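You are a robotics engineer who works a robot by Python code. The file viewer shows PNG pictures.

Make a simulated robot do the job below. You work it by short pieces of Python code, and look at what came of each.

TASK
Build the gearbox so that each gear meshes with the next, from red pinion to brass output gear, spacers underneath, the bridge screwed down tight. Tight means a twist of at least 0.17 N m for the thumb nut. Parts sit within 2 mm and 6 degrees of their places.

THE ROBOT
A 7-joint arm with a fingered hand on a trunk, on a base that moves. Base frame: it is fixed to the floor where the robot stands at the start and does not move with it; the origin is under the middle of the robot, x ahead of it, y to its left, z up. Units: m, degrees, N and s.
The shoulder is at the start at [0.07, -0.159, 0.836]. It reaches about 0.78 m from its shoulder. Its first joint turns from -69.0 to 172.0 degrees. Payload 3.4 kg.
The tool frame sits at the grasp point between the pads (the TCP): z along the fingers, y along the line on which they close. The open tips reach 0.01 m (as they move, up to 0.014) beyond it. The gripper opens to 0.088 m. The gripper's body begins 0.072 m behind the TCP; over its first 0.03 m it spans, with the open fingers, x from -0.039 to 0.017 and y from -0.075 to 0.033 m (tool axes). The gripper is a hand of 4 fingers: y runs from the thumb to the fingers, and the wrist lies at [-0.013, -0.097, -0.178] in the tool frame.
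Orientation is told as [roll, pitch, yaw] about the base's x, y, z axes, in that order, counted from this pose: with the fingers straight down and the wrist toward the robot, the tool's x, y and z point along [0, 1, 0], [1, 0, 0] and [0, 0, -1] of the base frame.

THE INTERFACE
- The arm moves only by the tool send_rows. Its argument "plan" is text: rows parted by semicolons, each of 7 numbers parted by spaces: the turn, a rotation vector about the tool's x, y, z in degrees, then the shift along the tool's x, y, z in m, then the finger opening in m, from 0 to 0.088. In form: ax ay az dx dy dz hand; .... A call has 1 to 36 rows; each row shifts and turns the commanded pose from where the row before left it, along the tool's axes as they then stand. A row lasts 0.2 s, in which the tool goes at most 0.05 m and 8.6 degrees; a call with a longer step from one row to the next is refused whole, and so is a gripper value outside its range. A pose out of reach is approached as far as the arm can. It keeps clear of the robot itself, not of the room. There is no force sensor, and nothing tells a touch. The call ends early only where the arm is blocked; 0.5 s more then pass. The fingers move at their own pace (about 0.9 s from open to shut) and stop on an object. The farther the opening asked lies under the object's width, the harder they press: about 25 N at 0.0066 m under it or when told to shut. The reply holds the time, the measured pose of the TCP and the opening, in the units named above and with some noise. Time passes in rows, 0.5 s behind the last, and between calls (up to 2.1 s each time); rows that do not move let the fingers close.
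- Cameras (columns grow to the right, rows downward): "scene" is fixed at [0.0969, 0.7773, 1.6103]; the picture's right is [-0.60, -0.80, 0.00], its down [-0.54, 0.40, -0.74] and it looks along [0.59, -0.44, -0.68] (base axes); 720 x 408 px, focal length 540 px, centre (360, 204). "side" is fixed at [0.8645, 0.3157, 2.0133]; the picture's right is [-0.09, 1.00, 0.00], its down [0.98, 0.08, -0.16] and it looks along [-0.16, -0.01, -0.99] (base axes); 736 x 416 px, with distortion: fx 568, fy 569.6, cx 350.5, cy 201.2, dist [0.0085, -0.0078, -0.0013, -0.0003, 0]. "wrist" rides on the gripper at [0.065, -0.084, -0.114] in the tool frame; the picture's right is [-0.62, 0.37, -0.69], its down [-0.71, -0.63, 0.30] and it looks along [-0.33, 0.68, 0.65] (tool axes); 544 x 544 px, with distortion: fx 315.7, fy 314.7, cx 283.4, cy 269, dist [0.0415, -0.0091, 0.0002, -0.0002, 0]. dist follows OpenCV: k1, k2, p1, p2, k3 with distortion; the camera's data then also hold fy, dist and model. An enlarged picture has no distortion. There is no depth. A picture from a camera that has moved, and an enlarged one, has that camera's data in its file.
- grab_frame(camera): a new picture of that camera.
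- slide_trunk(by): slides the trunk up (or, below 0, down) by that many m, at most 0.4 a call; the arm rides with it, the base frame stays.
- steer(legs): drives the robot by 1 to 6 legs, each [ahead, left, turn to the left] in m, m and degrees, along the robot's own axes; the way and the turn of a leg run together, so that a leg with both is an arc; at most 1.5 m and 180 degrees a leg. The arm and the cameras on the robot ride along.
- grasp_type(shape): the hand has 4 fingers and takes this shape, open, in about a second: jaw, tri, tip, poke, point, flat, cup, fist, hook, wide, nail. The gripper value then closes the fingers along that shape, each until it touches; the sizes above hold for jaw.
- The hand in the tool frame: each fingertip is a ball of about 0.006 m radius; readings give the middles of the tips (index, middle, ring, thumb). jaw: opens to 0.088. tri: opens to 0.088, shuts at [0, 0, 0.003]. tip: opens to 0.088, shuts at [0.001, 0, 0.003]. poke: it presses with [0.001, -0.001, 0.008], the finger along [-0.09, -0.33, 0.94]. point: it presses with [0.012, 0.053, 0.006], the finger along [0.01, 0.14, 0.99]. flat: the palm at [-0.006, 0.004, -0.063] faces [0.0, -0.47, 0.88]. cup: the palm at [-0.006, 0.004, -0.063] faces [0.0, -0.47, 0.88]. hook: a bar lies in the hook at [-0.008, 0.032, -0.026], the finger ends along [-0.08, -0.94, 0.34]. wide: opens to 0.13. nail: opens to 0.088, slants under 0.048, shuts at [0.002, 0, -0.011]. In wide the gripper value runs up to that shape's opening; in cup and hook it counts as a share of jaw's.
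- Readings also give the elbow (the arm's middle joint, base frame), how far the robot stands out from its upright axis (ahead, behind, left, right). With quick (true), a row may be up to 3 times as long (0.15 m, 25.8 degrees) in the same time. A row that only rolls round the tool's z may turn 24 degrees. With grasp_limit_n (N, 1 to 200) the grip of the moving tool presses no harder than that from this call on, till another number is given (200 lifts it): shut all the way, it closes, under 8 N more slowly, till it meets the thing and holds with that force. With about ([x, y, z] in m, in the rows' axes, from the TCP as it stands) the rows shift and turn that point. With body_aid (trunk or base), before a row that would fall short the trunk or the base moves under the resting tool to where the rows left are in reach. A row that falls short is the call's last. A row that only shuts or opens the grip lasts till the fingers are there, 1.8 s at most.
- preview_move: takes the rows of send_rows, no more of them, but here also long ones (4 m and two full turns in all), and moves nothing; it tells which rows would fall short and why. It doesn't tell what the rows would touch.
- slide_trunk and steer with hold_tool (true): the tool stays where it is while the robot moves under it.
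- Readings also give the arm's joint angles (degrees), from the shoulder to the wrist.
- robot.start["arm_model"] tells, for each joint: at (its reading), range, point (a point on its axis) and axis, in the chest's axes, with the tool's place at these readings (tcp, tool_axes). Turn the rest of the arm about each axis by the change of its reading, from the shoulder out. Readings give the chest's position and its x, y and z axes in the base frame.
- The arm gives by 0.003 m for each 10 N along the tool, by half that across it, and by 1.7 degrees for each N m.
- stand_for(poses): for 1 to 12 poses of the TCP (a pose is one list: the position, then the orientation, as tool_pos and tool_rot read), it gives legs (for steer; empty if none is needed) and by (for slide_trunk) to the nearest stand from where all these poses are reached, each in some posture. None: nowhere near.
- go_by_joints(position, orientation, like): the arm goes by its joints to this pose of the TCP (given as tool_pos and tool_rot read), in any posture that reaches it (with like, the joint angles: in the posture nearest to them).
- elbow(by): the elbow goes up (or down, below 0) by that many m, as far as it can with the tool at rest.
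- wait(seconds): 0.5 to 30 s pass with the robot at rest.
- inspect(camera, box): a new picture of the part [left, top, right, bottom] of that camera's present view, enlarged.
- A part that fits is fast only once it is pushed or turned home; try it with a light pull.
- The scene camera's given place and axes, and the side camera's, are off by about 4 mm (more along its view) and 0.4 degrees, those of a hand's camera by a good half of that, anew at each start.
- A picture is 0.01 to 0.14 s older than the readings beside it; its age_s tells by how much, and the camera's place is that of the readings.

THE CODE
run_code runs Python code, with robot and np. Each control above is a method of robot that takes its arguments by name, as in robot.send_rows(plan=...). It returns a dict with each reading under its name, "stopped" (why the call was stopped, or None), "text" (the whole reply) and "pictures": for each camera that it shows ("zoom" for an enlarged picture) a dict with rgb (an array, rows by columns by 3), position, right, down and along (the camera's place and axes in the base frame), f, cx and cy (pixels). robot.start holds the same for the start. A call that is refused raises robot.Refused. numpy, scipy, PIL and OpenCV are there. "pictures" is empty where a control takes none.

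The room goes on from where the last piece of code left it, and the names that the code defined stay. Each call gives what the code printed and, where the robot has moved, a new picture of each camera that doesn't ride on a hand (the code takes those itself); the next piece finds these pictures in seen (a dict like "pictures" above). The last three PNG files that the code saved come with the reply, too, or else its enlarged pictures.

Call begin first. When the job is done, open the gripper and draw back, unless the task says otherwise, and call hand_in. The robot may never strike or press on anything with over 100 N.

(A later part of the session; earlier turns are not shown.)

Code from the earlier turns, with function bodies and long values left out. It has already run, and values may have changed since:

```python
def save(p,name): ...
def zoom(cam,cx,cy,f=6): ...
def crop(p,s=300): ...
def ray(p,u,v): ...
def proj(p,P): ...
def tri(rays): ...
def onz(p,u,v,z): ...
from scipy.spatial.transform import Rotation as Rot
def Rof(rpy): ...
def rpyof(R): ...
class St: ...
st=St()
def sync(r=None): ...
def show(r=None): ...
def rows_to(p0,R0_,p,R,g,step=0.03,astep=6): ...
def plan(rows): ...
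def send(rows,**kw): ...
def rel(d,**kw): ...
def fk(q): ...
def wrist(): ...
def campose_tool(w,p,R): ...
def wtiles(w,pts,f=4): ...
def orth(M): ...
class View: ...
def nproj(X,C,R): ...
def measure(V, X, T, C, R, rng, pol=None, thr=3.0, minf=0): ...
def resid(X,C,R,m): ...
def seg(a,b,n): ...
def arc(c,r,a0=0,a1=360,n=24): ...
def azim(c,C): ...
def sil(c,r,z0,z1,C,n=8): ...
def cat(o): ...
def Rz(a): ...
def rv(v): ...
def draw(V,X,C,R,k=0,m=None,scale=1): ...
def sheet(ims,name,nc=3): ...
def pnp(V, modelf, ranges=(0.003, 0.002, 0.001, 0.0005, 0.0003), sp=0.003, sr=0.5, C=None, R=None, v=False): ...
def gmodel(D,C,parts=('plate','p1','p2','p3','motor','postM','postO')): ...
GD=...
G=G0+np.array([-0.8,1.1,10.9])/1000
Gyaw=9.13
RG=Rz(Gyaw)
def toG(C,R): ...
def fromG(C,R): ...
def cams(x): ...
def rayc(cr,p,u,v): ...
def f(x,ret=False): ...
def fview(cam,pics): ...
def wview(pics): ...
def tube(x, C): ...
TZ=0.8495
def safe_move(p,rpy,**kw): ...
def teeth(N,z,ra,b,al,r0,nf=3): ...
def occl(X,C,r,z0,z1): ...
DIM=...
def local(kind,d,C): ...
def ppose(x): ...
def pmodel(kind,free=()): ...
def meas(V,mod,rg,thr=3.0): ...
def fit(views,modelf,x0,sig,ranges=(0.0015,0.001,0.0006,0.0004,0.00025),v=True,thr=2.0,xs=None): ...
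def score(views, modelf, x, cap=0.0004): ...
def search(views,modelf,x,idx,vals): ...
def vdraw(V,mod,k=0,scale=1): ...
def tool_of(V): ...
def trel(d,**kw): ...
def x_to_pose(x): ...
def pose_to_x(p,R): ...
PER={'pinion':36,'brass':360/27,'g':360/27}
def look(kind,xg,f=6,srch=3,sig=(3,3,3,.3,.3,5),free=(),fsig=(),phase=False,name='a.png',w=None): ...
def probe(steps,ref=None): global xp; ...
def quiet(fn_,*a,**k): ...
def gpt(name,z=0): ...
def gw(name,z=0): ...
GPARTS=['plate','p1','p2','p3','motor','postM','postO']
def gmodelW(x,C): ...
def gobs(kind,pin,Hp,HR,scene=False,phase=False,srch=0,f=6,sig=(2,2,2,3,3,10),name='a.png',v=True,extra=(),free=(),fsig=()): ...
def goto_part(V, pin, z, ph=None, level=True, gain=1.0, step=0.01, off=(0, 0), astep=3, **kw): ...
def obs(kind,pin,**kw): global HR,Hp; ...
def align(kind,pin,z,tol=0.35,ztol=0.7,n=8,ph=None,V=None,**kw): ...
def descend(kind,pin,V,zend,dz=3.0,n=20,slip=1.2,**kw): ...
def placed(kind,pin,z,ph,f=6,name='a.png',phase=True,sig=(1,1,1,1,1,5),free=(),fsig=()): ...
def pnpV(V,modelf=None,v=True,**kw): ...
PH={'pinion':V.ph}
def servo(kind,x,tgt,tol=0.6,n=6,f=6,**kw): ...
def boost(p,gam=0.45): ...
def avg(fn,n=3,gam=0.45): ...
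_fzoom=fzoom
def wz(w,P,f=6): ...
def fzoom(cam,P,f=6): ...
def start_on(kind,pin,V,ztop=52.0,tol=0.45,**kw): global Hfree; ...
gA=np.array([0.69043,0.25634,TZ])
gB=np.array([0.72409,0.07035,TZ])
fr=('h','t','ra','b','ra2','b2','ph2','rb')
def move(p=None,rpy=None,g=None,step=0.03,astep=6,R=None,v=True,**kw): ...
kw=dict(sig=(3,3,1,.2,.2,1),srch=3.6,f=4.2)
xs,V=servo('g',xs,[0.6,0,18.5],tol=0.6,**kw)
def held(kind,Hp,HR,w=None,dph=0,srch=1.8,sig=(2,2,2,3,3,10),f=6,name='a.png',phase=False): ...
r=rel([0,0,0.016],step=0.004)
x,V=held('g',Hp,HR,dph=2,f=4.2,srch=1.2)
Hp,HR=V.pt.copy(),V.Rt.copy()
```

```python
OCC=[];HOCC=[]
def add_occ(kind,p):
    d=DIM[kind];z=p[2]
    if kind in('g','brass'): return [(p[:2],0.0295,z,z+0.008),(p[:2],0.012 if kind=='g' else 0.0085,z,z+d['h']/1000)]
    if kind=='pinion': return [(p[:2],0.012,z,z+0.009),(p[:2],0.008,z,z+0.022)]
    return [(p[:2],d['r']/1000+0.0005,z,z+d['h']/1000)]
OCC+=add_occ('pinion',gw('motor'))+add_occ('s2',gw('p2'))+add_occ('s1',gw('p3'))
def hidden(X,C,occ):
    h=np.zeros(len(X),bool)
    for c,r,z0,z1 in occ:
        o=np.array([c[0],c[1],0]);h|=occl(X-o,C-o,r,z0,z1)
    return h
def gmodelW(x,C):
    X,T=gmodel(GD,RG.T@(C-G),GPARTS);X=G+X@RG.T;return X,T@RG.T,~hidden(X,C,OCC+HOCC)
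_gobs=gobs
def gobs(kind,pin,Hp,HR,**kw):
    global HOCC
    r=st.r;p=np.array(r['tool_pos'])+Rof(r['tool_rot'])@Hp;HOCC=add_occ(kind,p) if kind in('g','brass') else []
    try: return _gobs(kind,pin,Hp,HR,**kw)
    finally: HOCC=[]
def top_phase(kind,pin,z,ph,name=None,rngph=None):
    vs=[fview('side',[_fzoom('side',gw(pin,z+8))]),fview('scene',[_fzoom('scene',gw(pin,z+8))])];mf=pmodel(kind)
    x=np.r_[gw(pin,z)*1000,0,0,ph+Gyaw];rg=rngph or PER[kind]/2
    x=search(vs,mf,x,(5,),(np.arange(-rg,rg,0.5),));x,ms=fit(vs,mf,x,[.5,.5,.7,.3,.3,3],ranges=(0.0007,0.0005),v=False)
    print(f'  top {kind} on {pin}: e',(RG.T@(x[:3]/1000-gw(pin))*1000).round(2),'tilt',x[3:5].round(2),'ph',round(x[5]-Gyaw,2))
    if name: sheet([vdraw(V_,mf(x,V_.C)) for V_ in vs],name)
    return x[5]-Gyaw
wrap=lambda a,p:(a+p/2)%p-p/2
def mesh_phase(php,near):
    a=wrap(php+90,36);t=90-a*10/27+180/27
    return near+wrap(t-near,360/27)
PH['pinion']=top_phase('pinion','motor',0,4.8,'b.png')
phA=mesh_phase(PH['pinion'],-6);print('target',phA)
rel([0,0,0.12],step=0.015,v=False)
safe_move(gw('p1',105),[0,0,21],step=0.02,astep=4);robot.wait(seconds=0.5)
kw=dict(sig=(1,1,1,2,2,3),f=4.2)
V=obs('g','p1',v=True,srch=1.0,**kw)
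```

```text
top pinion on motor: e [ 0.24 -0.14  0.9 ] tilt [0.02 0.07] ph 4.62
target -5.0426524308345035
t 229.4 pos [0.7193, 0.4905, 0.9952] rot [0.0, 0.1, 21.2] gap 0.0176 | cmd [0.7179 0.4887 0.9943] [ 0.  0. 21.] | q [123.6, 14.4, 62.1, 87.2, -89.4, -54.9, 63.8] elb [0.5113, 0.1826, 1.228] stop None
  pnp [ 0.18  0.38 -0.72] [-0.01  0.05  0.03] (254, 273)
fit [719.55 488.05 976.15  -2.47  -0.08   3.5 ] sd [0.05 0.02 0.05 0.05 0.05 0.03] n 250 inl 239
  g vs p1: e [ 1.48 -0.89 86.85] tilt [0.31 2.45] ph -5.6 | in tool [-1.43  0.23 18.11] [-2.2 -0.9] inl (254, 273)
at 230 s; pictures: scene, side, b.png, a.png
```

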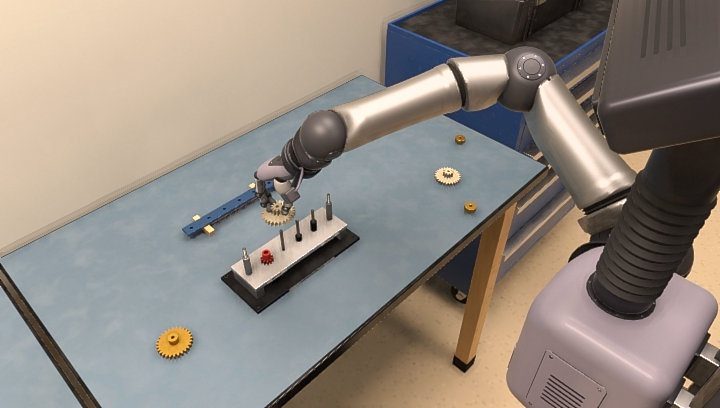

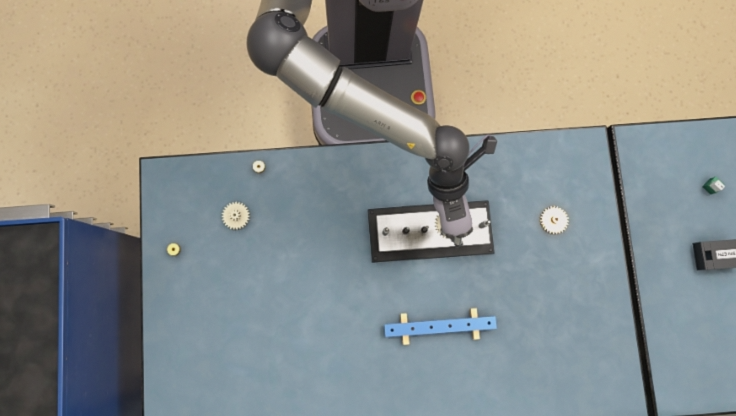

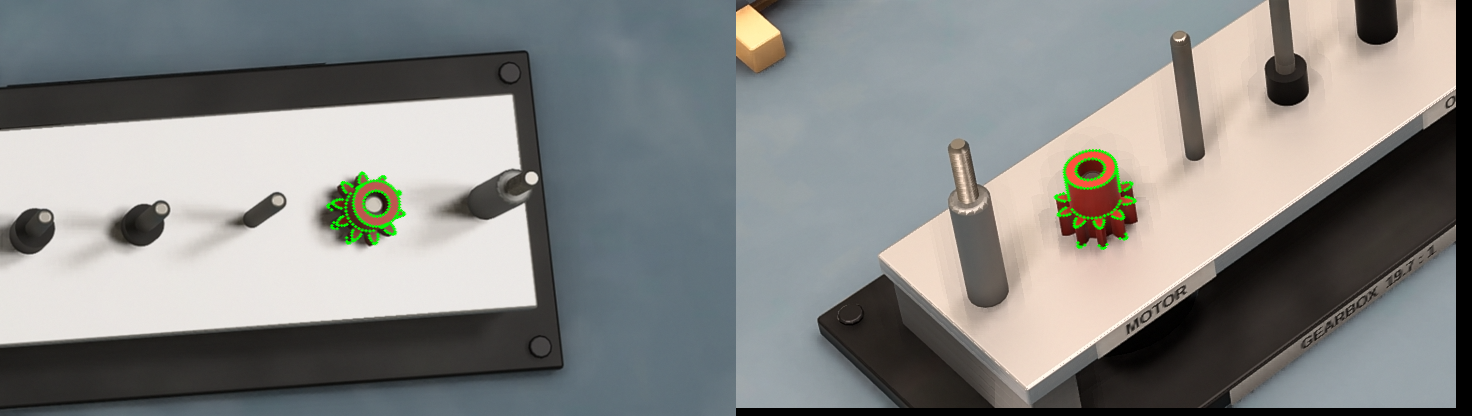

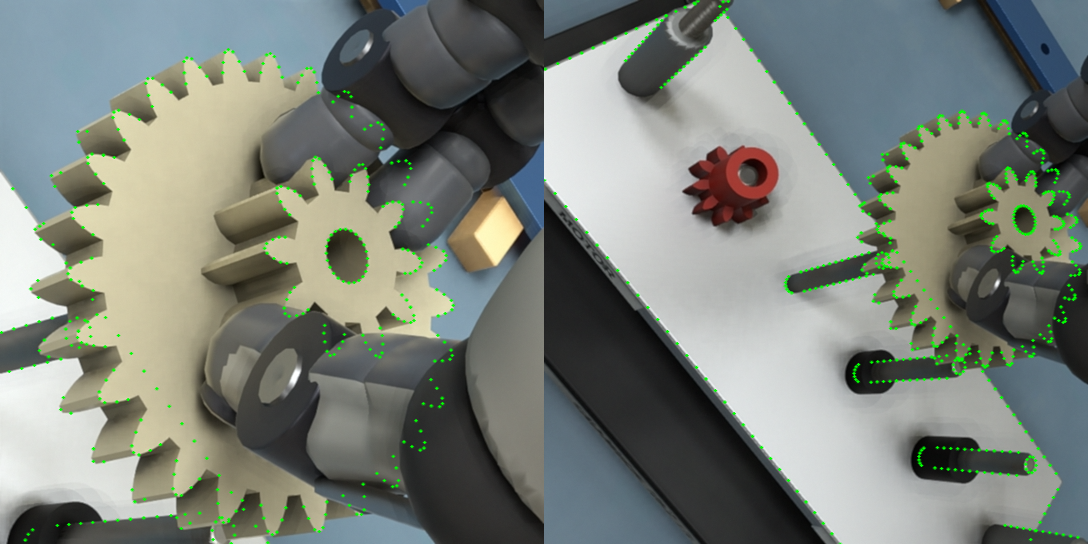

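```python
goto_part(V,'p1',64,ph=phA);V=obs('g','p1',name=None,**kw)
goto_part(V,'p1',56,ph=phA);V=obs('g','p1',name=None,**kw)
def cross(kind,pin,V,cams=('side',),name='b.png'):
    vs=[V]+[fview(c,[_fzoom(c,V.p+[0,0,0.008])]) for c in cams];mf=pmodel(kind)
    x,ms=fit(vs[1:],mf,V.x[:6],[1,1,.05,.05,.05,.1],ranges=(0.0008,0.0005),v=True,thr=5)
    print('  by',cams,(RG.T@(x[:3]/1000-gw(pin))*1000).round(2),'wrist',V.e.round(2))
    if name: sheet([draw(V_,mf(x,V_.C)[0],V_.C,V_.R,0,m,2)[200:620,500:980] for V_,m in zip(vs[1:],ms)],name)
cross('g','p1',V)
```

```text
g vs p1: e [ 0.11 -0.6  63.42] tilt [0.38 0.19] ph -5.0 | in tool [-1.42  0.23 18.09] [-2.2 -0.9] inl (225, 241)
  g vs p1: e [-0.27  0.66 55.95] tilt [1.1  0.48] ph -7.3 | in tool [-1.22  0.14 18.27] [-2.8 -1.9] inl (212, 239)
fit [717.21 489.38 945.25  -0.65   1.01   1.82] sd [0.06 0.06 0.05 0.05 0.05 0.08] n 78 inl 76
  by ('side',) [-0.61  0.79 55.95] wrist [-0.27  0.66 55.95]
at 232 s; pictures: scene, side, b.png
```

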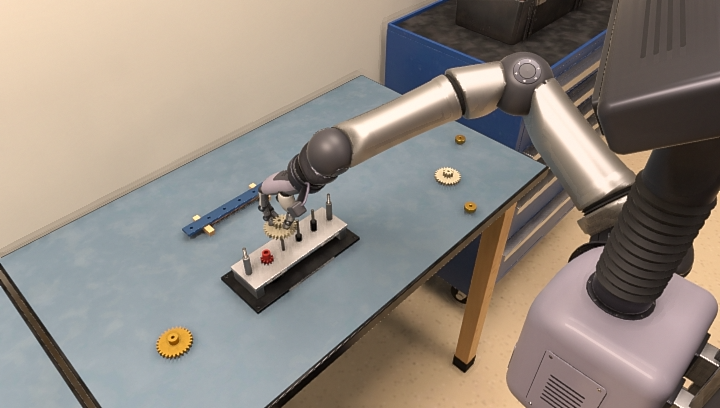

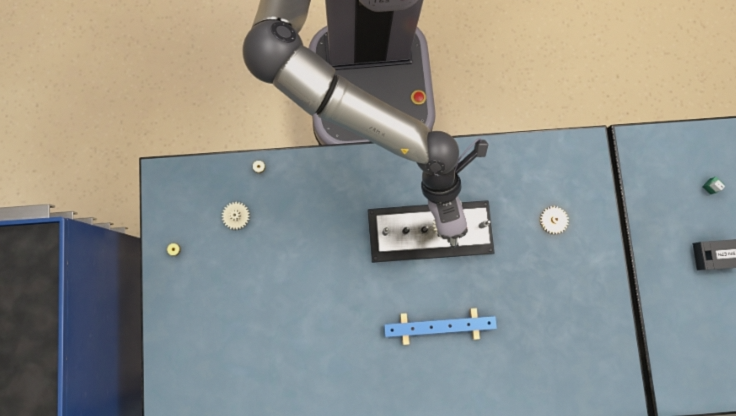

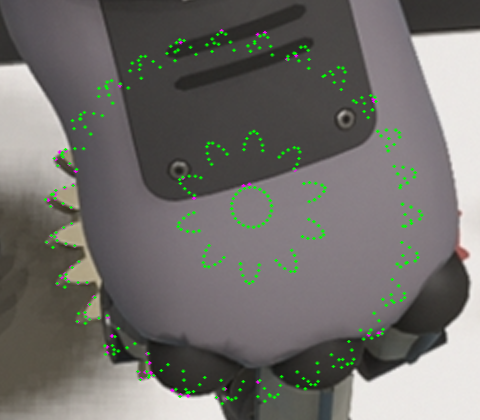

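```python
for i in range(2):
    r=robot.wait(seconds=1.5);st.r=r;print(r['fingertips']);V=obs('g','p1',name=None,**kw)
V,ok=align('g','p1',54.5,V=V,tol=0.6,ztol=1.0,ph=phA,**kw)
```

```text
[[0.0078, 0.0119, 0.0027], [-0.0078, 0.0157, 0.0017], [-0.0209, -0.0024, -0.0551], [-0.0011, -0.0146, 0.0016]]
  g vs p1: e [-0.37  0.26 55.97] tilt [-0.01 -0.86] ph -4.5 | in tool [-1.07  0.49 18.26] [-1.7 -0.5] inl (214, 238)
[[0.0078, 0.0119, 0.0027], [-0.0078, 0.0157, 0.0017], [-0.0209, -0.0024, -0.0551], [-0.0011, -0.0146, 0.0016]]
  g vs p1: e [-0.36  0.3  55.84] tilt [-0.08 -0.82] ph -4.5 | in tool [-1.07  0.51 18.28] [-1.7 -0.5] inl (214, 238)
  g vs p1: e [ 0.74  0.62 54.88] tilt [-0.07 -0.11] ph -5.1 | in tool [-1.08  0.5  18.25] [-1.7 -0.5] inl (212, 240)
  g vs p1: e [ 0.23 -0.75 54.48] tilt [0.11 0.57] ph -3.3 | in tool [-1.78  0.48 18.07] [-2.3 -0.9] inl (218, 237)
  g vs p1: e [-1.08 -0.6  54.53] tilt [0.34 0.7 ] ph -6.3 | in tool [-1.52  0.25 17.98] [-2.1 -1.4] inl (216, 234)
  g vs p1: e [ 0.21 -0.31 53.9 ] tilt [0.06 0.26] ph -5.2 | in tool [-1.52  0.22 17.97] [-2.1 -1.4] inl (224, 240)
at 238 s; pictures: scene, side, a.png
```

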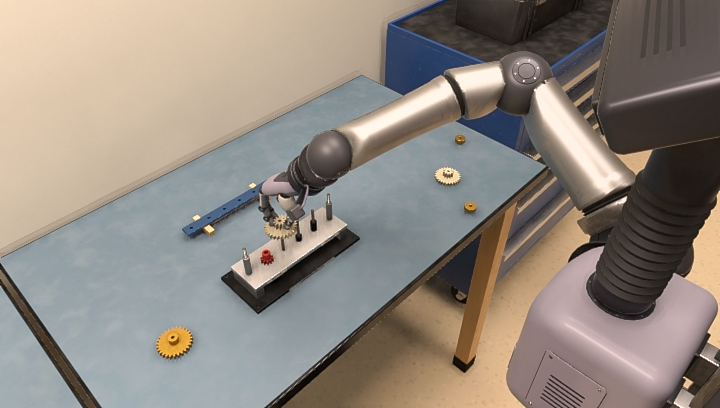

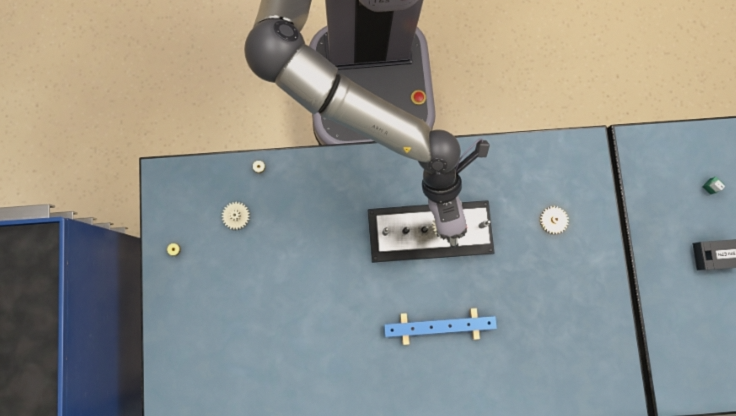

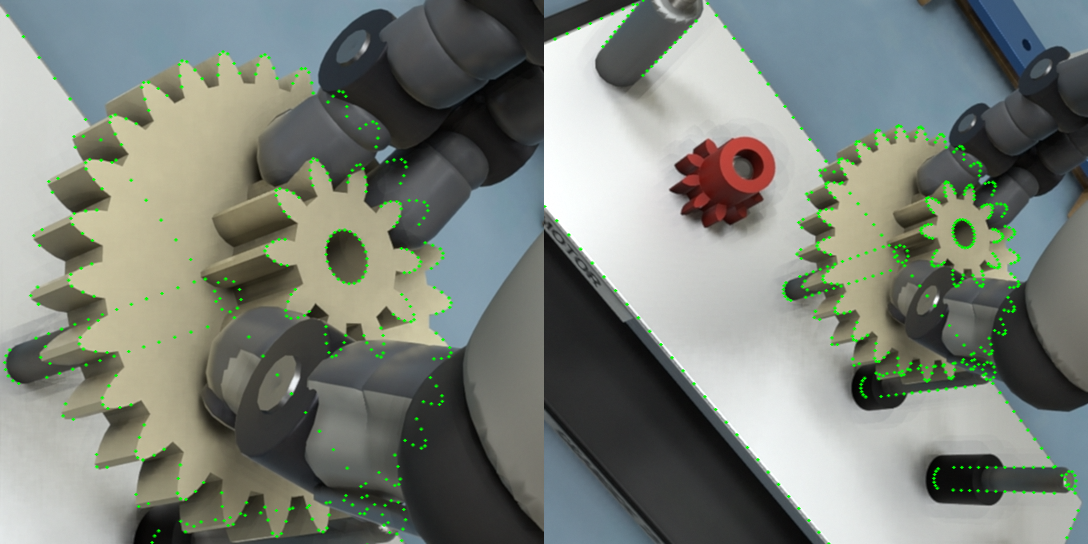

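```python
Hfree=Hp.copy()
rel(RG@np.array([-0.1,0.2,-4.0])/1000,v=False);V=obs('g','p1',**kw)
if V.e[2]<50.8:
    V=descend('g','p1',V,36,dz=3,**kw)
    if V.e[2]<37: V=descend('g','p1',V,25,dz=4,**kw)
show()
```

```text
g vs p1: e [ 0.18  0.35 49.92] tilt [-0.33 -0.18] ph -6.4 | in tool [-1.26  0.17 18.13] [-1.9 -0.9] inl (210, 235)
  g vs p1: e [ 0.4  -0.04 46.7 ] tilt [-0.67  0.84] ph -6.6 | in tool [-1.58  0.12 18.09] [-2.9 -0.9] inl (205, 225)
     cmd-act z 1.22 slip [-0.06 -0.11  0.11]
  g vs p1: e [ 0.47 -0.06 44.83] tilt [-0.73  0.9 ] ph -6.6 | in tool [-1.59  0.12 18.1 ] [-2.9 -0.8] inl (206, 220)
     cmd-act z 0.09 slip [-0.07 -0.1   0.13]
  g vs p1: e [ 0.4  -0.14 41.81] tilt [-1.05  1.63] ph -6.5 | in tool [-1.87  0.22 18.03] [-3.6 -0.7] inl (204, 216)
     cmd-act z 0.18 slip [-0.35 -0.01  0.05]
  g vs p1: e [ 0.29 -0.3  38.46] tilt [-0.55  1.85] ph -4.7 | in tool [-1.57  0.7  18.11] [-3.9 -1.2] inl (198, 212)
     cmd-act z 0.46 slip [-0.05  0.48  0.13]
  g vs p1: e [ 0.4  -0.34 37.4 ] tilt [-0.96  1.91] ph -3.9 | in tool [-1.63  0.91 17.97] [-4.  -0.8] inl (198, 215)
     cmd-act z -0.8 slip [-0.11  0.69 -0.01]
  g vs p1: e [ 0.42 -0.32 36.22] tilt [-0.91  1.82] ph -3.1 | in tool [-1.76  1.09 17.94] [-3.9 -0.8] inl (200, 216)
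     cmd-act z -0.98 slip [-0.24  0.86 -0.04]
  g vs p1: e [ 0.51  0.08 31.03] tilt [0.68 1.97] ph -3.4 | in tool [-1.62  0.77 18.08] [-3.8 -2.4] inl (200, 227)
     cmd-act z 0.05 slip [-0.1   0.55  0.11]
  g vs p1: e [-0.82  0.67 27.51] tilt [2.19 0.1 ] ph -3.7 | in tool [-0.75  0.11 18.06] [-1.7 -3.6] inl (201, 224)
     cmd-act z -0.39 slip [ 0.77 -0.12  0.09]
  g vs p1: e [ 0.17 -0.15 25.26] tilt [0.01 0.56] ph -6.2 | in tool [-1.7   0.81 18.29] [-2.6 -1.4] inl (205, 225)
     cmd-act z -0.9 slip [-0.18  0.59  0.32]
t 245.5 pos [0.7162, 0.4909, 0.9328] rot [2.0, -1.3, 20.3] gap 0.0166 | cmd [0.7161 0.4901 0.932 ] [ 2.3 -1.4 20.4] | q [119.6, 14.3, 57.0, 92.0, -99.6, -47.7, 75.5] elb [0.5213, 0.1793, 1.2102] stop None
at 246 s; pictures: scene, side, a.png
```

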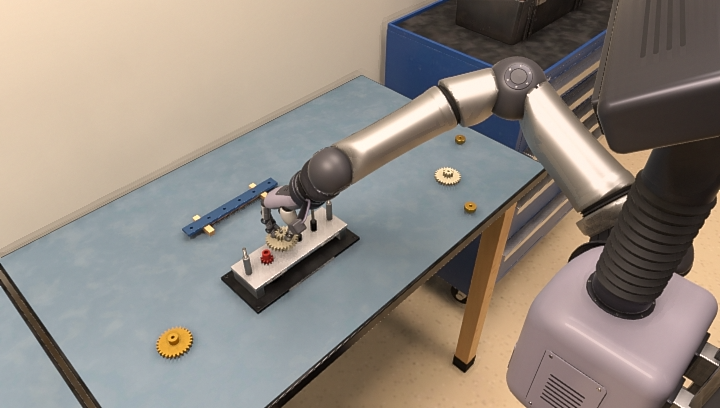

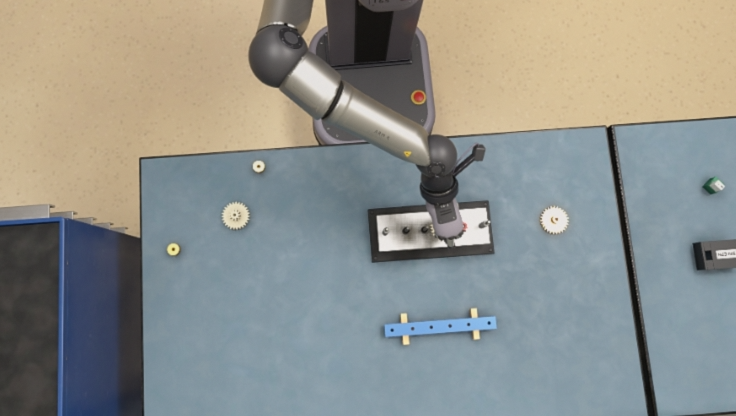

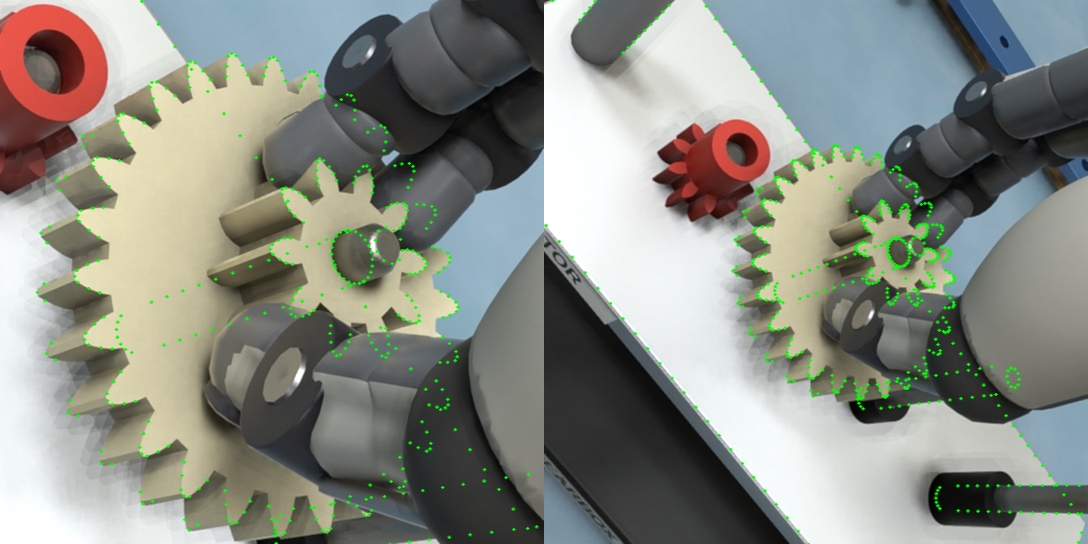

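```python
def descend(kind,pin,V,zend,dz=3.0,n=20,slip=1.2,ph=None,**kw):
    for i in range(n):
        rem=V.e[2]-zend
        if rem<0.5 and (ph is None or abs(V.ph-ph)<0.5): break
        pf=V.tp+V.tR@Hfree;ef=RG.T@(pf-gw(pin))*1000
        z0=V.e[2];d=min(dz,rem)
        dR=Rz(np.clip(ph-V.ph,-3,3)) if ph is not None else np.eye(3)
        dp=RG@np.array([-ef[0]*0.6,-ef[1]*0.6,-d])/1000+(dR-np.eye(3))@(V.tp-V.p)
        move(st.p+dp,R=dR@st.R,v=False,step=0.002,astep=2)
        V=obs(kind,pin,**kw)
        lag=(st.p[2]-V.tp[2])*1000;print('     cmd-act z',round(lag,2),'slip',((V.pt-Hfree)*1000).round(2))
        if (Hfree[2]-V.pt[2])*1000>slip or z0-V.e[2]<d-2.0 or np.hypot(*V.tilt)>3.5: print('resistance');break
    return V
Hfree=(Hfree+Hp)/2
V=descend('g','p1',V,10.5,dz=3,ph=phA,n=9,**kw);show()
```

```text
g vs p1: e [ 0.37  0.   20.59] tilt [-0.37  0.28] ph -5.4 | in tool [-1.84  0.36 18.29] [-2.4 -0.9] inl (200, 223)
     cmd-act z 0.75 slip [-0.23 -0.16  0.16]
  g vs p1: e [ 0.34 -0.01 17.64] tilt [-0.32  0.21] ph -4.8 | in tool [-1.87  0.37 18.33] [-2.4 -0.9] inl (201, 228)
     cmd-act z 0.67 slip [-0.26 -0.15  0.19]
  g vs p1: e [ 0.23 -0.03 14.92] tilt [-0.12  0.22] ph -4.5 | in tool [-1.75  0.54 18.36] [-2.4 -1.2] inl (203, 229)
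     cmd-act z 0.36 slip [-0.14  0.03  0.22]
  g vs p1: e [ 0.3   0.   13.47] tilt [-0.17  0.18] ph -5.0 | in tool [-1.77  0.54 18.35] [-2.5 -1.1] inl (200, 222)
     cmd-act z -1.19 slip [-0.16  0.02  0.22]
  g vs p1: e [ 0.18 -0.17  9.93] tilt [-0.02  0.42] ph -4.8 | in tool [-1.75  0.74 18.4 ] [-2.7 -1.3] inl (201, 223)
     cmd-act z -0.65 slip [-0.14  0.22  0.26]
t 249.3 pos [0.7156, 0.4902, 0.9186] rot [2.4, -1.2, 21.4] gap 0.0161 | cmd [0.7154 0.4896 0.917 ] [ 2.3 -1.4 21.2] | q [117.4, 14.8, 56.9, 92.3, -102.2, -46.5, 76.1] elb [0.5257, 0.1802, 1.1994] stop None
at 249 s; pictures: scene, side, a.png
```

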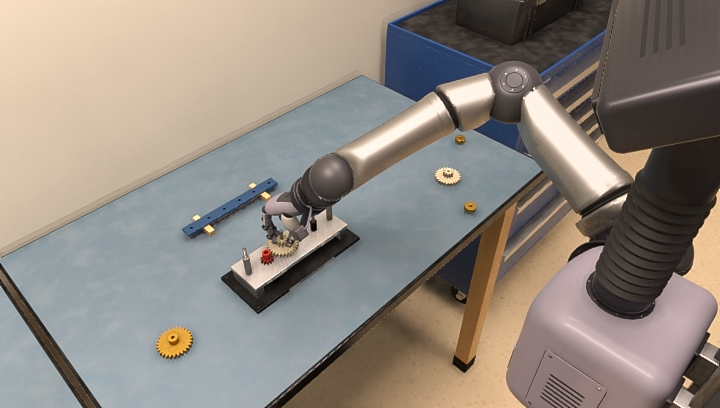

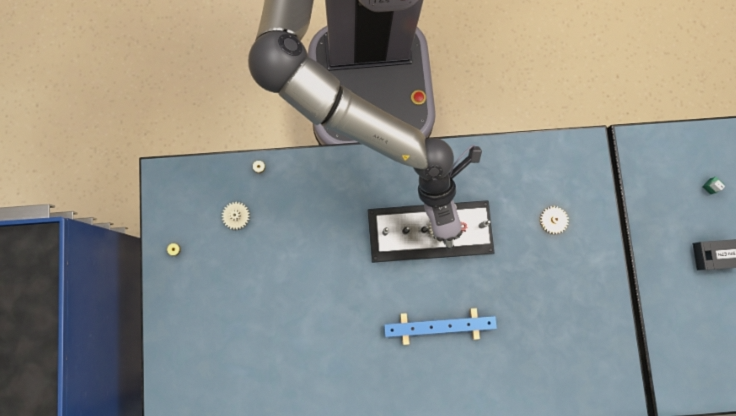

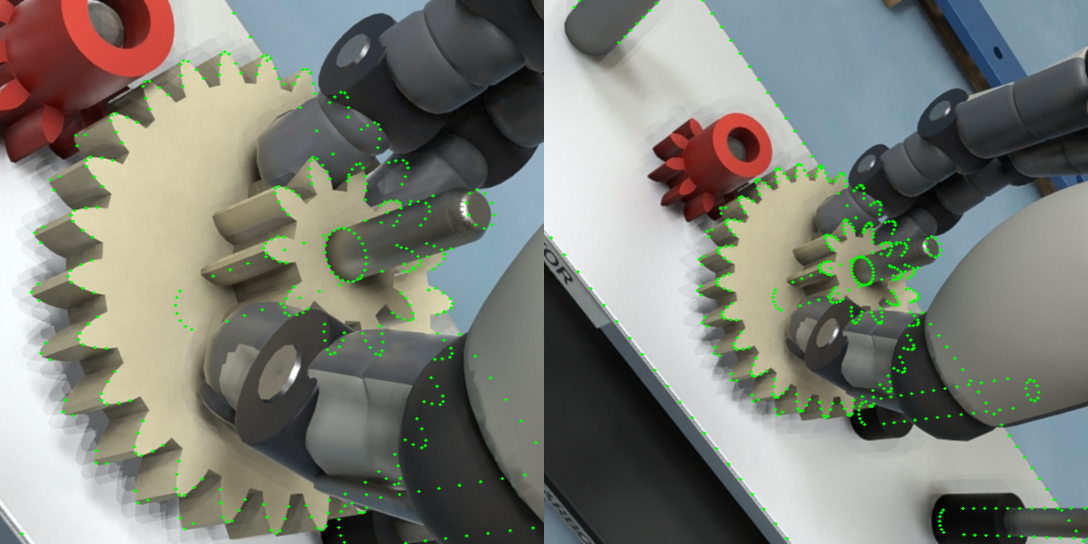

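```python
Hfree=Hp.copy()
V=descend('g','p1',V,0.2,dz=2.5,ph=phA,n=6,**kw);show()
```

```text
g vs p1: e [ 0.14 -0.26  7.28] tilt [-0.06  0.31] ph -5.1 | in tool [-1.7   0.79 18.38] [-2.7 -1.2] inl (204, 225)
     cmd-act z -0.48 slip [ 0.05  0.05 -0.02]
  g vs p1: e [ 0.21 -0.1   4.64] tilt [-0.04  0.32] ph -5.3 | in tool [-1.75  0.7  18.39] [-2.7 -1.2] inl (202, 225)
     cmd-act z -0.36 slip [ 0.   -0.04 -0.01]
  g vs p1: e [ 0.16 -0.12  1.83] tilt [0.06 0.43] ph -4.4 | in tool [-1.9   0.95 18.34] [-2.9 -1.3] inl (203, 227)
     cmd-act z -0.0 slip [-0.15  0.21 -0.06]
  g vs p1: e [ 0.29 -0.05 -0.14] tilt [-0.14  0.2 ] ph -4.9 | in tool [-1.81  0.87 18.42] [-2.3 -1.3] inl (202, 226)
     cmd-act z 0.28 slip [-0.05  0.13  0.02]
t 251.9 pos [0.7154, 0.4895, 0.9081] rot [2.3, -1.3, 20.8] gap 0.0159 | cmd [0.7151 0.4899 0.9079] [ 2.3 -1.4 20.6] | q [116.8, 14.1, 55.9, 92.4, -104.0, -46.0, 78.5] elb [0.528, 0.1846, 1.1975] stop None
at 252 s; pictures: scene, side, a.png
```

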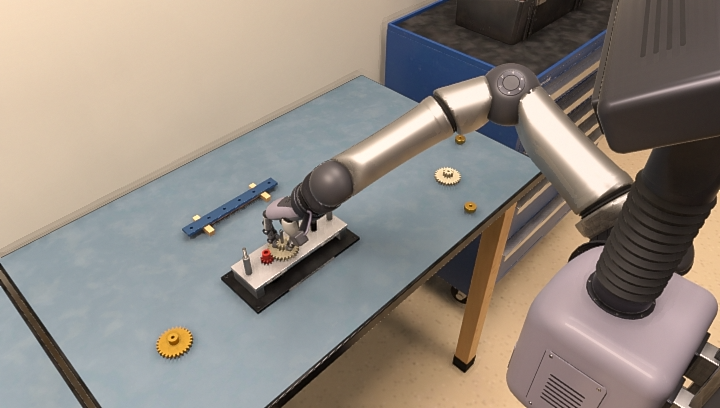

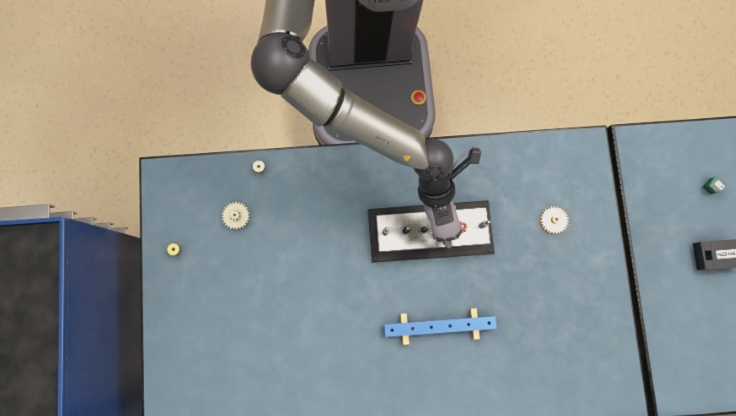

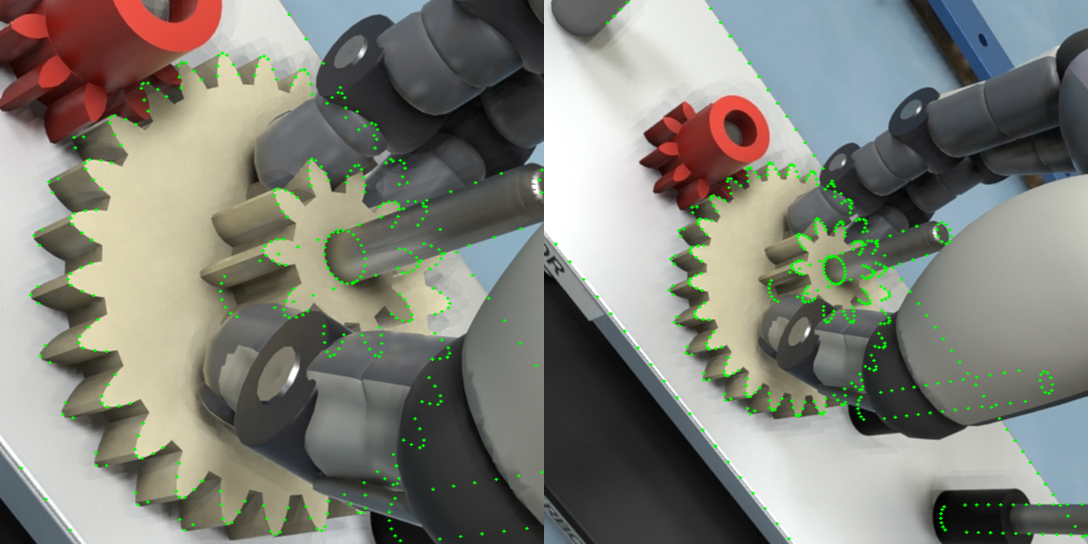

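```python
move(g=0.036,v=False);robot.wait(seconds=0.5)
rel([0,0,0.085],step=0.008)
OCC+=add_occ('g',gw('p1'))
V=placed('g','p1',0,-4.9,f=4.2,phase=False,name=None,sig=(1,1,1,1,1,3));PH['A']=V.ph
move(st.p+[0,0,0.02],g=0.04,v=False)
safe_move(gB+[0,0,0.16],[0,0,3.4],step=0.025,astep=4)
PH['A']=top_phase('g','p1',0,PH['A'],'b.png',rngph=4);PH['pinion']=top_phase('pinion','motor',0,4.8)
move(gB+[0,0,0.045],step=0.015);robot.wait(seconds=0.5)
kw=dict(sig=(3,3,1,.2,.2,1),srch=3.6,f=4.2)
xs=np.r_[gB*1000,0,0,-14.56]
xs,V=servo('g',xs,[0.6,0,30],tol=1.0,**kw)
xs,V=servo('g',xs,[0.6,0,18.5],tol=0.6,**kw)
```

```text
t 256.6 pos [0.7143, 0.4903, 0.9927] rot [2.2, -1.3, 20.8] gap 0.0383 | cmd [0.7151 0.4899 0.9929] [ 2.3 -1.4 20.6] | q [124.2, 16.0, 61.5, 90.1, -91.3, -52.4, 67.3] elb [0.5086, 0.1722, 1.2278] stop None
  placed g on p1: e [ 0.23 -0.07 -0.36] tilt [ 0.11 -0.01] ph -4.3 (252, 267) n 297
t 261.4 pos [0.7244, 0.0691, 1.0091] rot [0.1, 0.2, 3.6] gap 0.0404 | cmd [0.7241 0.0704 1.0095] [0.  0.  3.4] | q [147.9, 79.8, 45.0, 104.4, -96.4, -67.2, 30.2] elb [0.3685, -0.0751, 1.1345] stop None
  top g on p1: e [ 0.05 -0.    0.82] tilt [0.03 0.12] ph -4.33
  top pinion on motor: e [ 0.16 -0.04  0.9 ] tilt [-0.01  0.04] ph 4.7
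t 263.6 pos [0.722, 0.0712, 0.8943] rot [0.1, 0.2, 3.6] gap 0.0404 | cmd [0.7241 0.0704 0.8945] [0.  0.  3.4] | q [138.1, 82.9, 36.0, 108.3, -108.7, -51.3, 37.7] elb [0.3674, -0.0764, 1.1102] stop None
  servo err [-0.28 -0.23 13.98] x [723.73  69.85 850.72   0.06   0.05 -14.5 ] read z 0.8943
  servo err [ 0.56 -0.39  0.91] x [723.56  69.82 849.42   0.02  -0.04 -14.6 ] read z 0.88
  servo err [ 0.55 -0.38 12.41] x [723.57  69.81 849.42   0.01  -0.05 -14.6 ] read z 0.88
  servo err [-0.19 -1.36 -0.43] x [725.06  69.43 850.03   0.03   0.06 -14.55] read z 0.8673
  servo err [-0.44 -0.53  0.27] x [724.8   69.89 849.87   0.01   0.04 -14.35] read z 0.8692
at 267 s; pictures: scene, side, b.png, a.png
```

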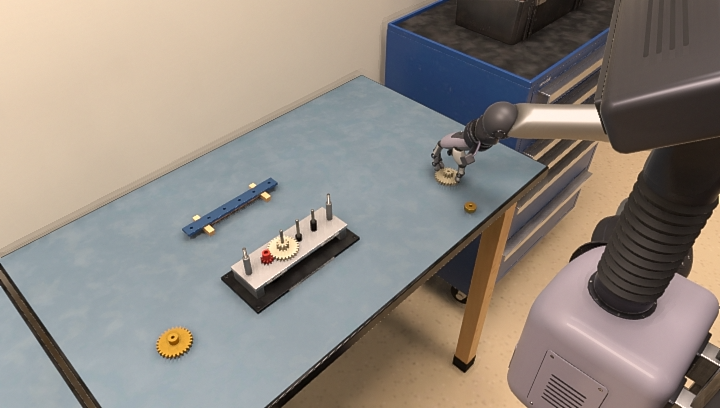

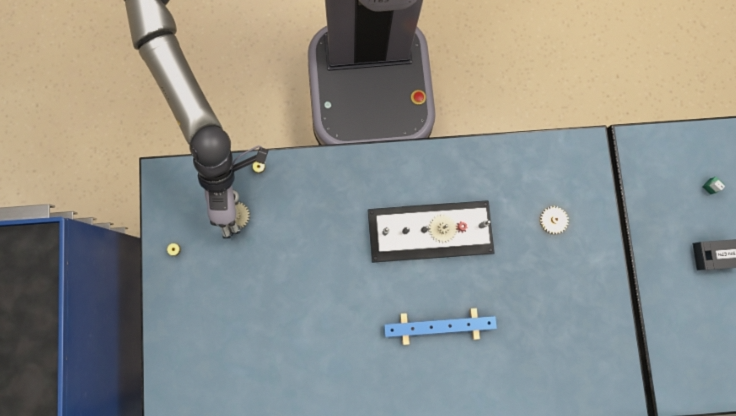

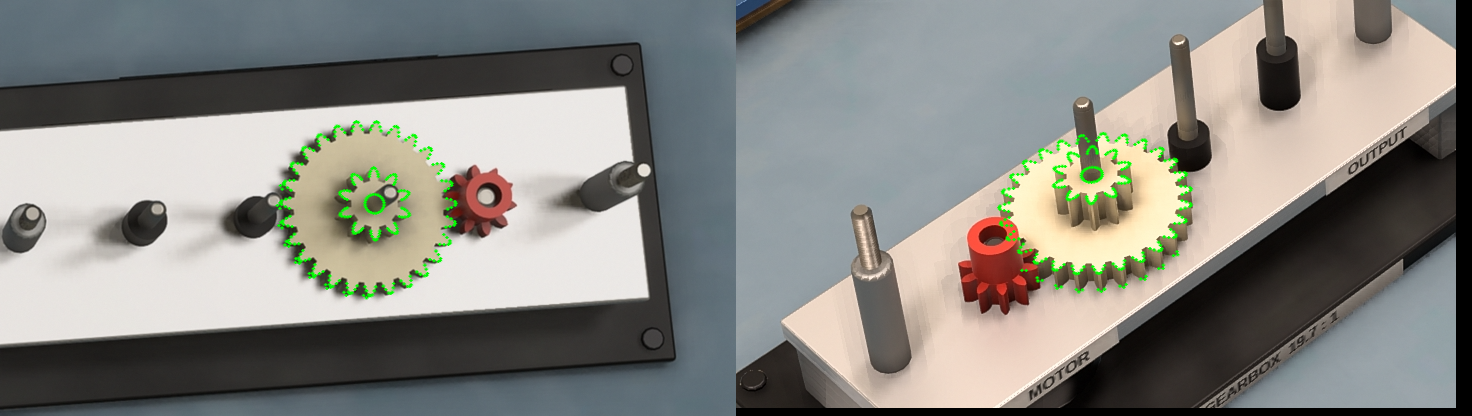

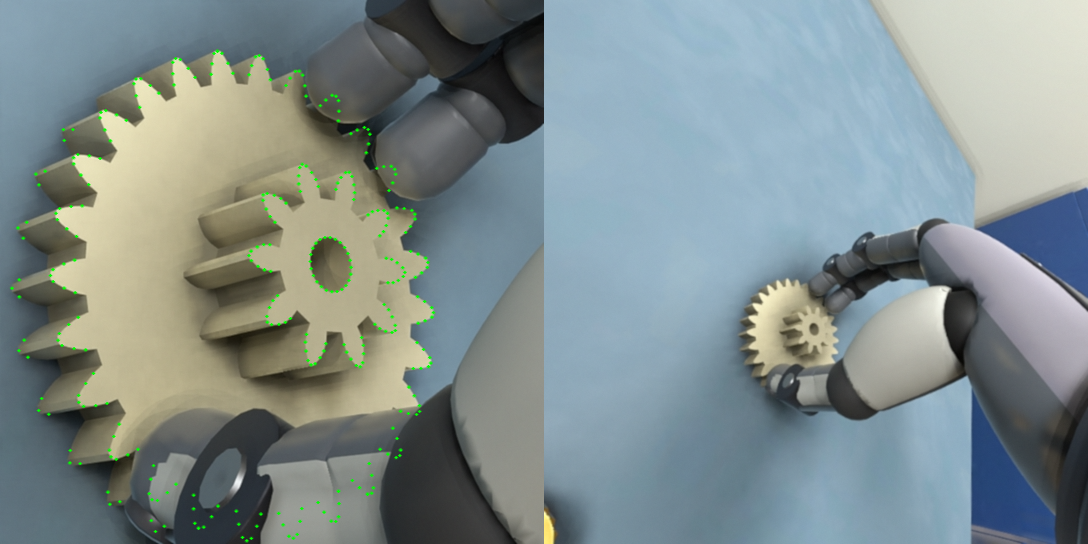

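```python
Hp,HR=V.pt.copy(),V.Rt.copy()
r=move(g=0.0,grasp_limit_n=10);r=robot.wait(seconds=1);print(r['finger_gap'],r['fingertips'])
x,V=held('g',Hp,HR,dph=8,f=4.2,name=None);Hp,HR=V.pt.copy(),V.Rt.copy()
r=rel([0,0,0.016],step=0.004);print(r['fingertips'])
x,V=held('g',Hp,HR,dph=3,f=4.2,srch=1.2,name='b.png');Hp,HR=V.pt.copy(),V.Rt.copy()
relph=x[5]-rpyof(st.R)[2];print('phase in hand',relph)
phB=mesh_phase(PH['A'],18+relph-Gyaw);yawB=phB+Gyaw-relph;print('target',phB,'yaw',yawB)
assert np.hypot(*Hp[:2])<0.004 and abs(Hp[2]-0.018)<0.003
rel([0,0,0.13],step=0.015,v=False)
safe_move(gw('p2',115),[0,0,yawB],step=0.02,astep=4);robot.wait(seconds=0.5)
x,V=held('g',Hp,HR,dph=4,f=4.2,srch=1.2,name=None);Hp,HR=V.pt.copy(),V.Rt.copy()
kw=dict(sig=(1,1,1,2,2,3),f=4.2)
V=obs('g','p2',v=True,**kw)
```

```text
t 268.6 pos [0.7221, 0.0689, 0.8689] rot [0.1, 0.2, 3.6] gap 0.0156 | cmd [0.7224 0.0704 0.8685] [0.  0.  3.4] | q [135.2, 82.1, 34.0, 107.8, -111.4, -47.0, 40.3] elb [0.3717, -0.075, 1.1073] stop None
0.0155 [[0.008, 0.0138, 0.0033], [-0.007, 0.0129, 0.0027], [-0.021, -0.0045, -0.0548], [0.0008, -0.0141, 0.0021]]
fit [725.61  70.16 849.96   0.09   0.15 -13.07] sd [0.04 0.03 0.05 0.05 0.05 0.03] n 262 inl 247
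in tool mm [ 0.7   0.51 18.33] axis [ 0.14 -0.1 ]
t 270.9 pos [0.7233, 0.0704, 0.8842] rot [0.1, 0.2, 3.6] gap 0.0148 | cmd [0.7224 0.0704 0.8845] [0.  0.  3.4] | q [137.4, 82.8, 35.0, 108.3, -109.8, -49.8, 38.6] elb [0.3653, -0.0778, 1.1053] stop None
[[0.008, 0.0138, 0.0033], [-0.007, 0.0129, 0.0027], [-0.0211, -0.0039, -0.0549], [-0.0003, -0.013, 0.0011]]
fit [724.56  69.92 865.69   1.08   0.43 -13.28] sd [0.04 0.03 0.05 0.05 0.05 0.03] n 256 inl 250
in tool mm [ 0.91  0.72 18.49] axis [ 1.05 -0.39]
phase in hand -16.68033027009586
target -1.73028981800974 yaw 24.08004045208612
t 277.6 pos [0.7242, 0.4514, 1.0036] rot [0.1, 0.2, 24.0] gap 0.0159 | cmd [0.7238 0.4522 1.0043] [ 0.   0.  24.1] | q [125.4, 22.0, 61.3, 91.5, -87.9, -53.2, 56.8] elb [0.5072, 0.1448, 1.2278] stop None
fit [725.89 451.92 985.82   0.99  -0.21   6.77] sd [0.05 0.02 0.05 0.05 0.05 0.03] n 256 inl 244
in tool mm [ 0.26  1.15 18.21] axis [0.77 0.73]
  pnp [-0.38  0.   -1.51] [-0.   -0.02 -0.04] (255, 266)
fit [725.55 451.82 984.35   0.98  -0.23   6.72] sd [0.05 0.02 0.05 0.05 0.05 0.03] n 256 inl 245
  g vs p2: e [ 1.66 -0.61 95.05] tilt [-0.38 -0.93] ph -2.4 | in tool [ 0.23  1.15 18.22] [0.8 0.7] inl (255, 266)
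at 278 s; pictures: scene, side, b.png, a.png
```

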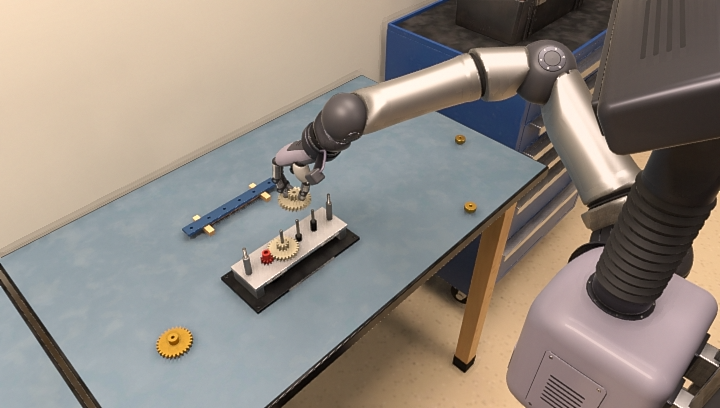

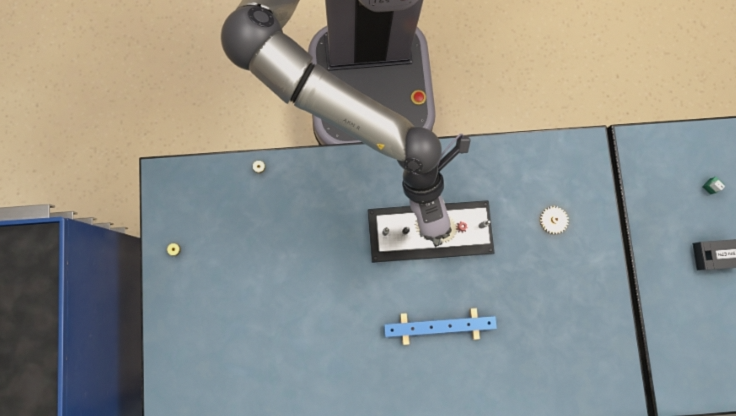

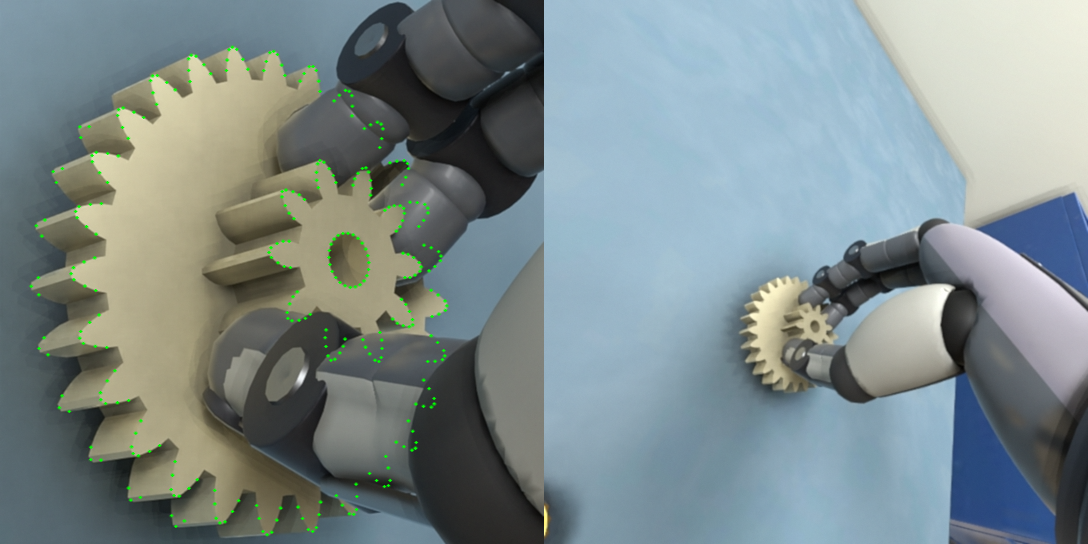

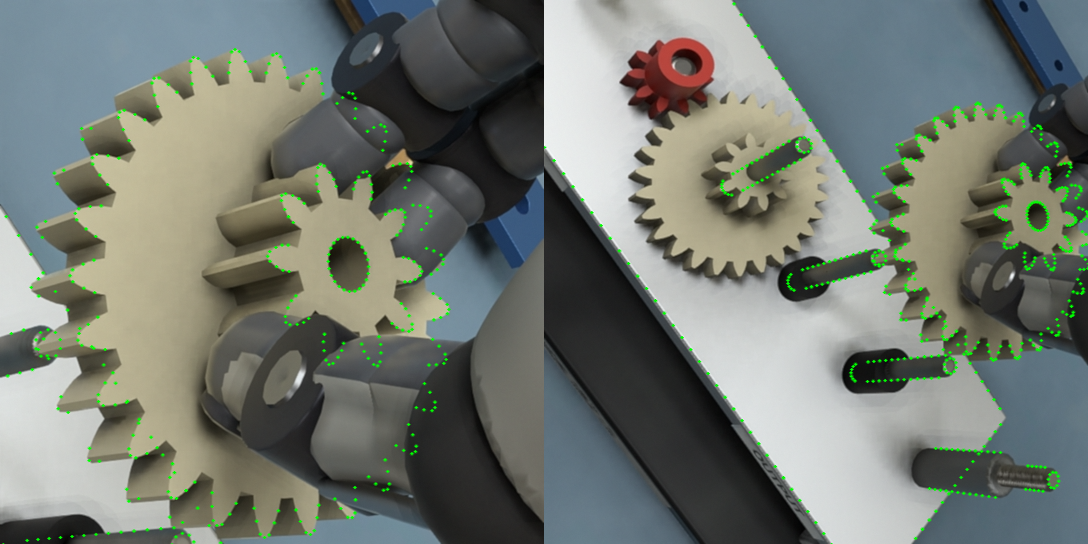

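```python
goto_part(V,'p2',64,ph=phB);V=obs('g','p2',name=None,**kw)
goto_part(V,'p2',55.5,ph=phB);V=obs('g','p2',name=None,**kw)
V,ok=start_on('g','p2',V,ztop=51.8,tol=0.5,**kw);print(ok)
if ok:
    V=descend('g','p2',V,36,dz=3.5,ph=phB,n=7,**kw)
    if V.e[2]<37.5: V=descend('g','p2',V,22.3,dz=4,ph=phB,n=7,**kw)
show()
```

```text
g vs p2: e [ 1.91  0.43 65.09] tilt [-0.07 -0.01] ph -2.0 | in tool [ 0.31  1.25 18.3 ] [0.7 0.9] inl (225, 239)
  g vs p2: e [ 0.02 -1.21 54.29] tilt [-0.13  0.01] ph -2.1 | in tool [ 0.33  1.21 18.26] [0.7 0.9] inl (222, 235)
  g vs p2: e [-0.73 -0.33 53.29] tilt [-0.07 -0.06] ph -2.1 | in tool [ 0.33  1.22 18.25] [0.7 0.9] inl (220, 234)
  g vs p2: e [-0.41  0.63 53.41] tilt [-0.02 -0.03] ph -2.1 | in tool [ 0.35  1.22 18.27] [0.7 0.9] inl (217, 236)
  g vs p2: e [ 0.32  0.49 52.69] tilt [-0.02 -0.02] ph -2.1 | in tool [ 0.33  1.21 18.26] [0.7 0.9] inl (221, 235)
  g vs p2: e [-0.23  0.15 52.49] tilt [ 0.5  -0.45] ph -1.7 | in tool [ 0.21  1.24 18.37] [1.3 0.4] inl (210, 235)
  g vs p2: e [-0.52  0.02 52.46] tilt [ 0.57 -0.53] ph -1.5 | in tool [ 0.18  1.21 18.36] [1.4 0.3] inl (212, 236)
   resting; free z 52.45 lag -0.03
  g vs p2: e [ 0.33  0.57 51.22] tilt [ 0.7  -0.54] ph -1.5 | in tool [ 0.17  1.2  18.37] [1.4 0.3] inl (217, 237)
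   resting; free z 51.21 lag 0.71
  g vs p2: e [-0.    0.14 50.33] tilt [ 0.66 -0.56] ph -1.5 | in tool [ 0.17  1.2  18.36] [1.4 0.4] inl (221, 237)
True
  g vs p2: e [ 0.08 -0.19 46.71] tilt [ 0.74 -0.87] ph -1.7 | in tool [ 0.3   1.36 18.37] [1.8 0.3] inl (207, 230)
     cmd-act z 1.2 slip [0.1  0.11 0.  ]
  g vs p2: e [ 0.04 -0.14 42.17] tilt [ 0.9  -0.79] ph -1.8 | in tool [ 0.32  1.33 18.38] [1.8 0.1] inl (207, 228)
     cmd-act z 2.25 slip [0.11 0.09 0.01]
  g vs p2: e [ 0.04 -0.12 39.78] tilt [ 0.66 -0.75] ph -1.7 | in tool [ 0.32  1.49 18.33] [1.6 0.3] inl (208, 225)
     cmd-act z 1.17 slip [ 0.11  0.24 -0.04]
  g vs p2: e [ 0.17  0.05 37.67] tilt [-0.48 -1.14] ph 0.2 | in tool [ 0.15  1.47 18.14] [1.7 1.5] inl (209, 228)
     cmd-act z -0.02 slip [-0.06  0.23 -0.23]
  g vs p2: e [ 0.21 -0.22 35.04] tilt [-0.12 -0.1 ] ph -4.0 | in tool [ 0.34  1.33 18.21] [1.1 0.8] inl (202, 221)
     cmd-act z 0.86 slip [ 0.13  0.09 -0.15]
  g vs p2: e [ 0.07 -0.01 35.24] tilt [ 0.05 -0.07] ph -1.6 | in tool [ 0.18  1.33 18.24] [1.  0.7] inl (204, 225)
     cmd-act z 1.6 slip [-0.03  0.09 -0.13]
  g vs p2: e [ 0.02 -0.08 32.85] tilt [0.08 0.14] ph -1.1 | in tool [ 0.02  1.63 18.16] [0.8 0.5] inl (198, 221)
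     cmd-act z 0.06 slip [-0.19  0.39 -0.21]
  g vs p2: e [ 0.06 -0.14 28.7 ] tilt [ 0.06 -0.04] ph -1.7 | in tool [ 0.07  1.58 18.26] [0.9 0.7] inl (195, 226)
     cmd-act z 0.11 slip [-0.13  0.34 -0.11]
  g vs p2: e [ 0.3   0.07 23.49] tilt [-0.38  0.02] ph -1.5 | in tool [-0.05  1.13 18.27] [0.8 1.1] inl (197, 225)
     cmd-act z 1.33 slip [-0.26 -0.11 -0.1 ]
  g vs p2: e [ 0.22  0.07 22.97] tilt [-0.31 -0.2 ] ph -1.3 | in tool [-0.04  1.2  18.28] [1.  1.1] inl (195, 229)
     cmd-act z 0.65 slip [-0.25 -0.05 -0.09]
  g vs p2: e [ 0.16 -0.01 22.24] tilt [-0.22 -0.3 ] ph -1.9 | in tool [ 0.01  1.24 18.29] [1.  1.1] inl (201, 227)
     cmd-act z 0.7 slip [-0.2   0.   -0.08]
t 293.1 pos [0.722, 0.4516, 0.9307] rot [-0.8, 0.8, 24.3] gap 0.0138 | cmd [0.7217 0.4521 0.9305] [-0.8  0.7 23.9] | q [120.5, 19.8, 55.5, 94.3, -96.9, -46.8, 65.5] elb [0.5208, 0.1594, 1.2106] stop None
at 293 s; pictures: scene, side, a.png
```

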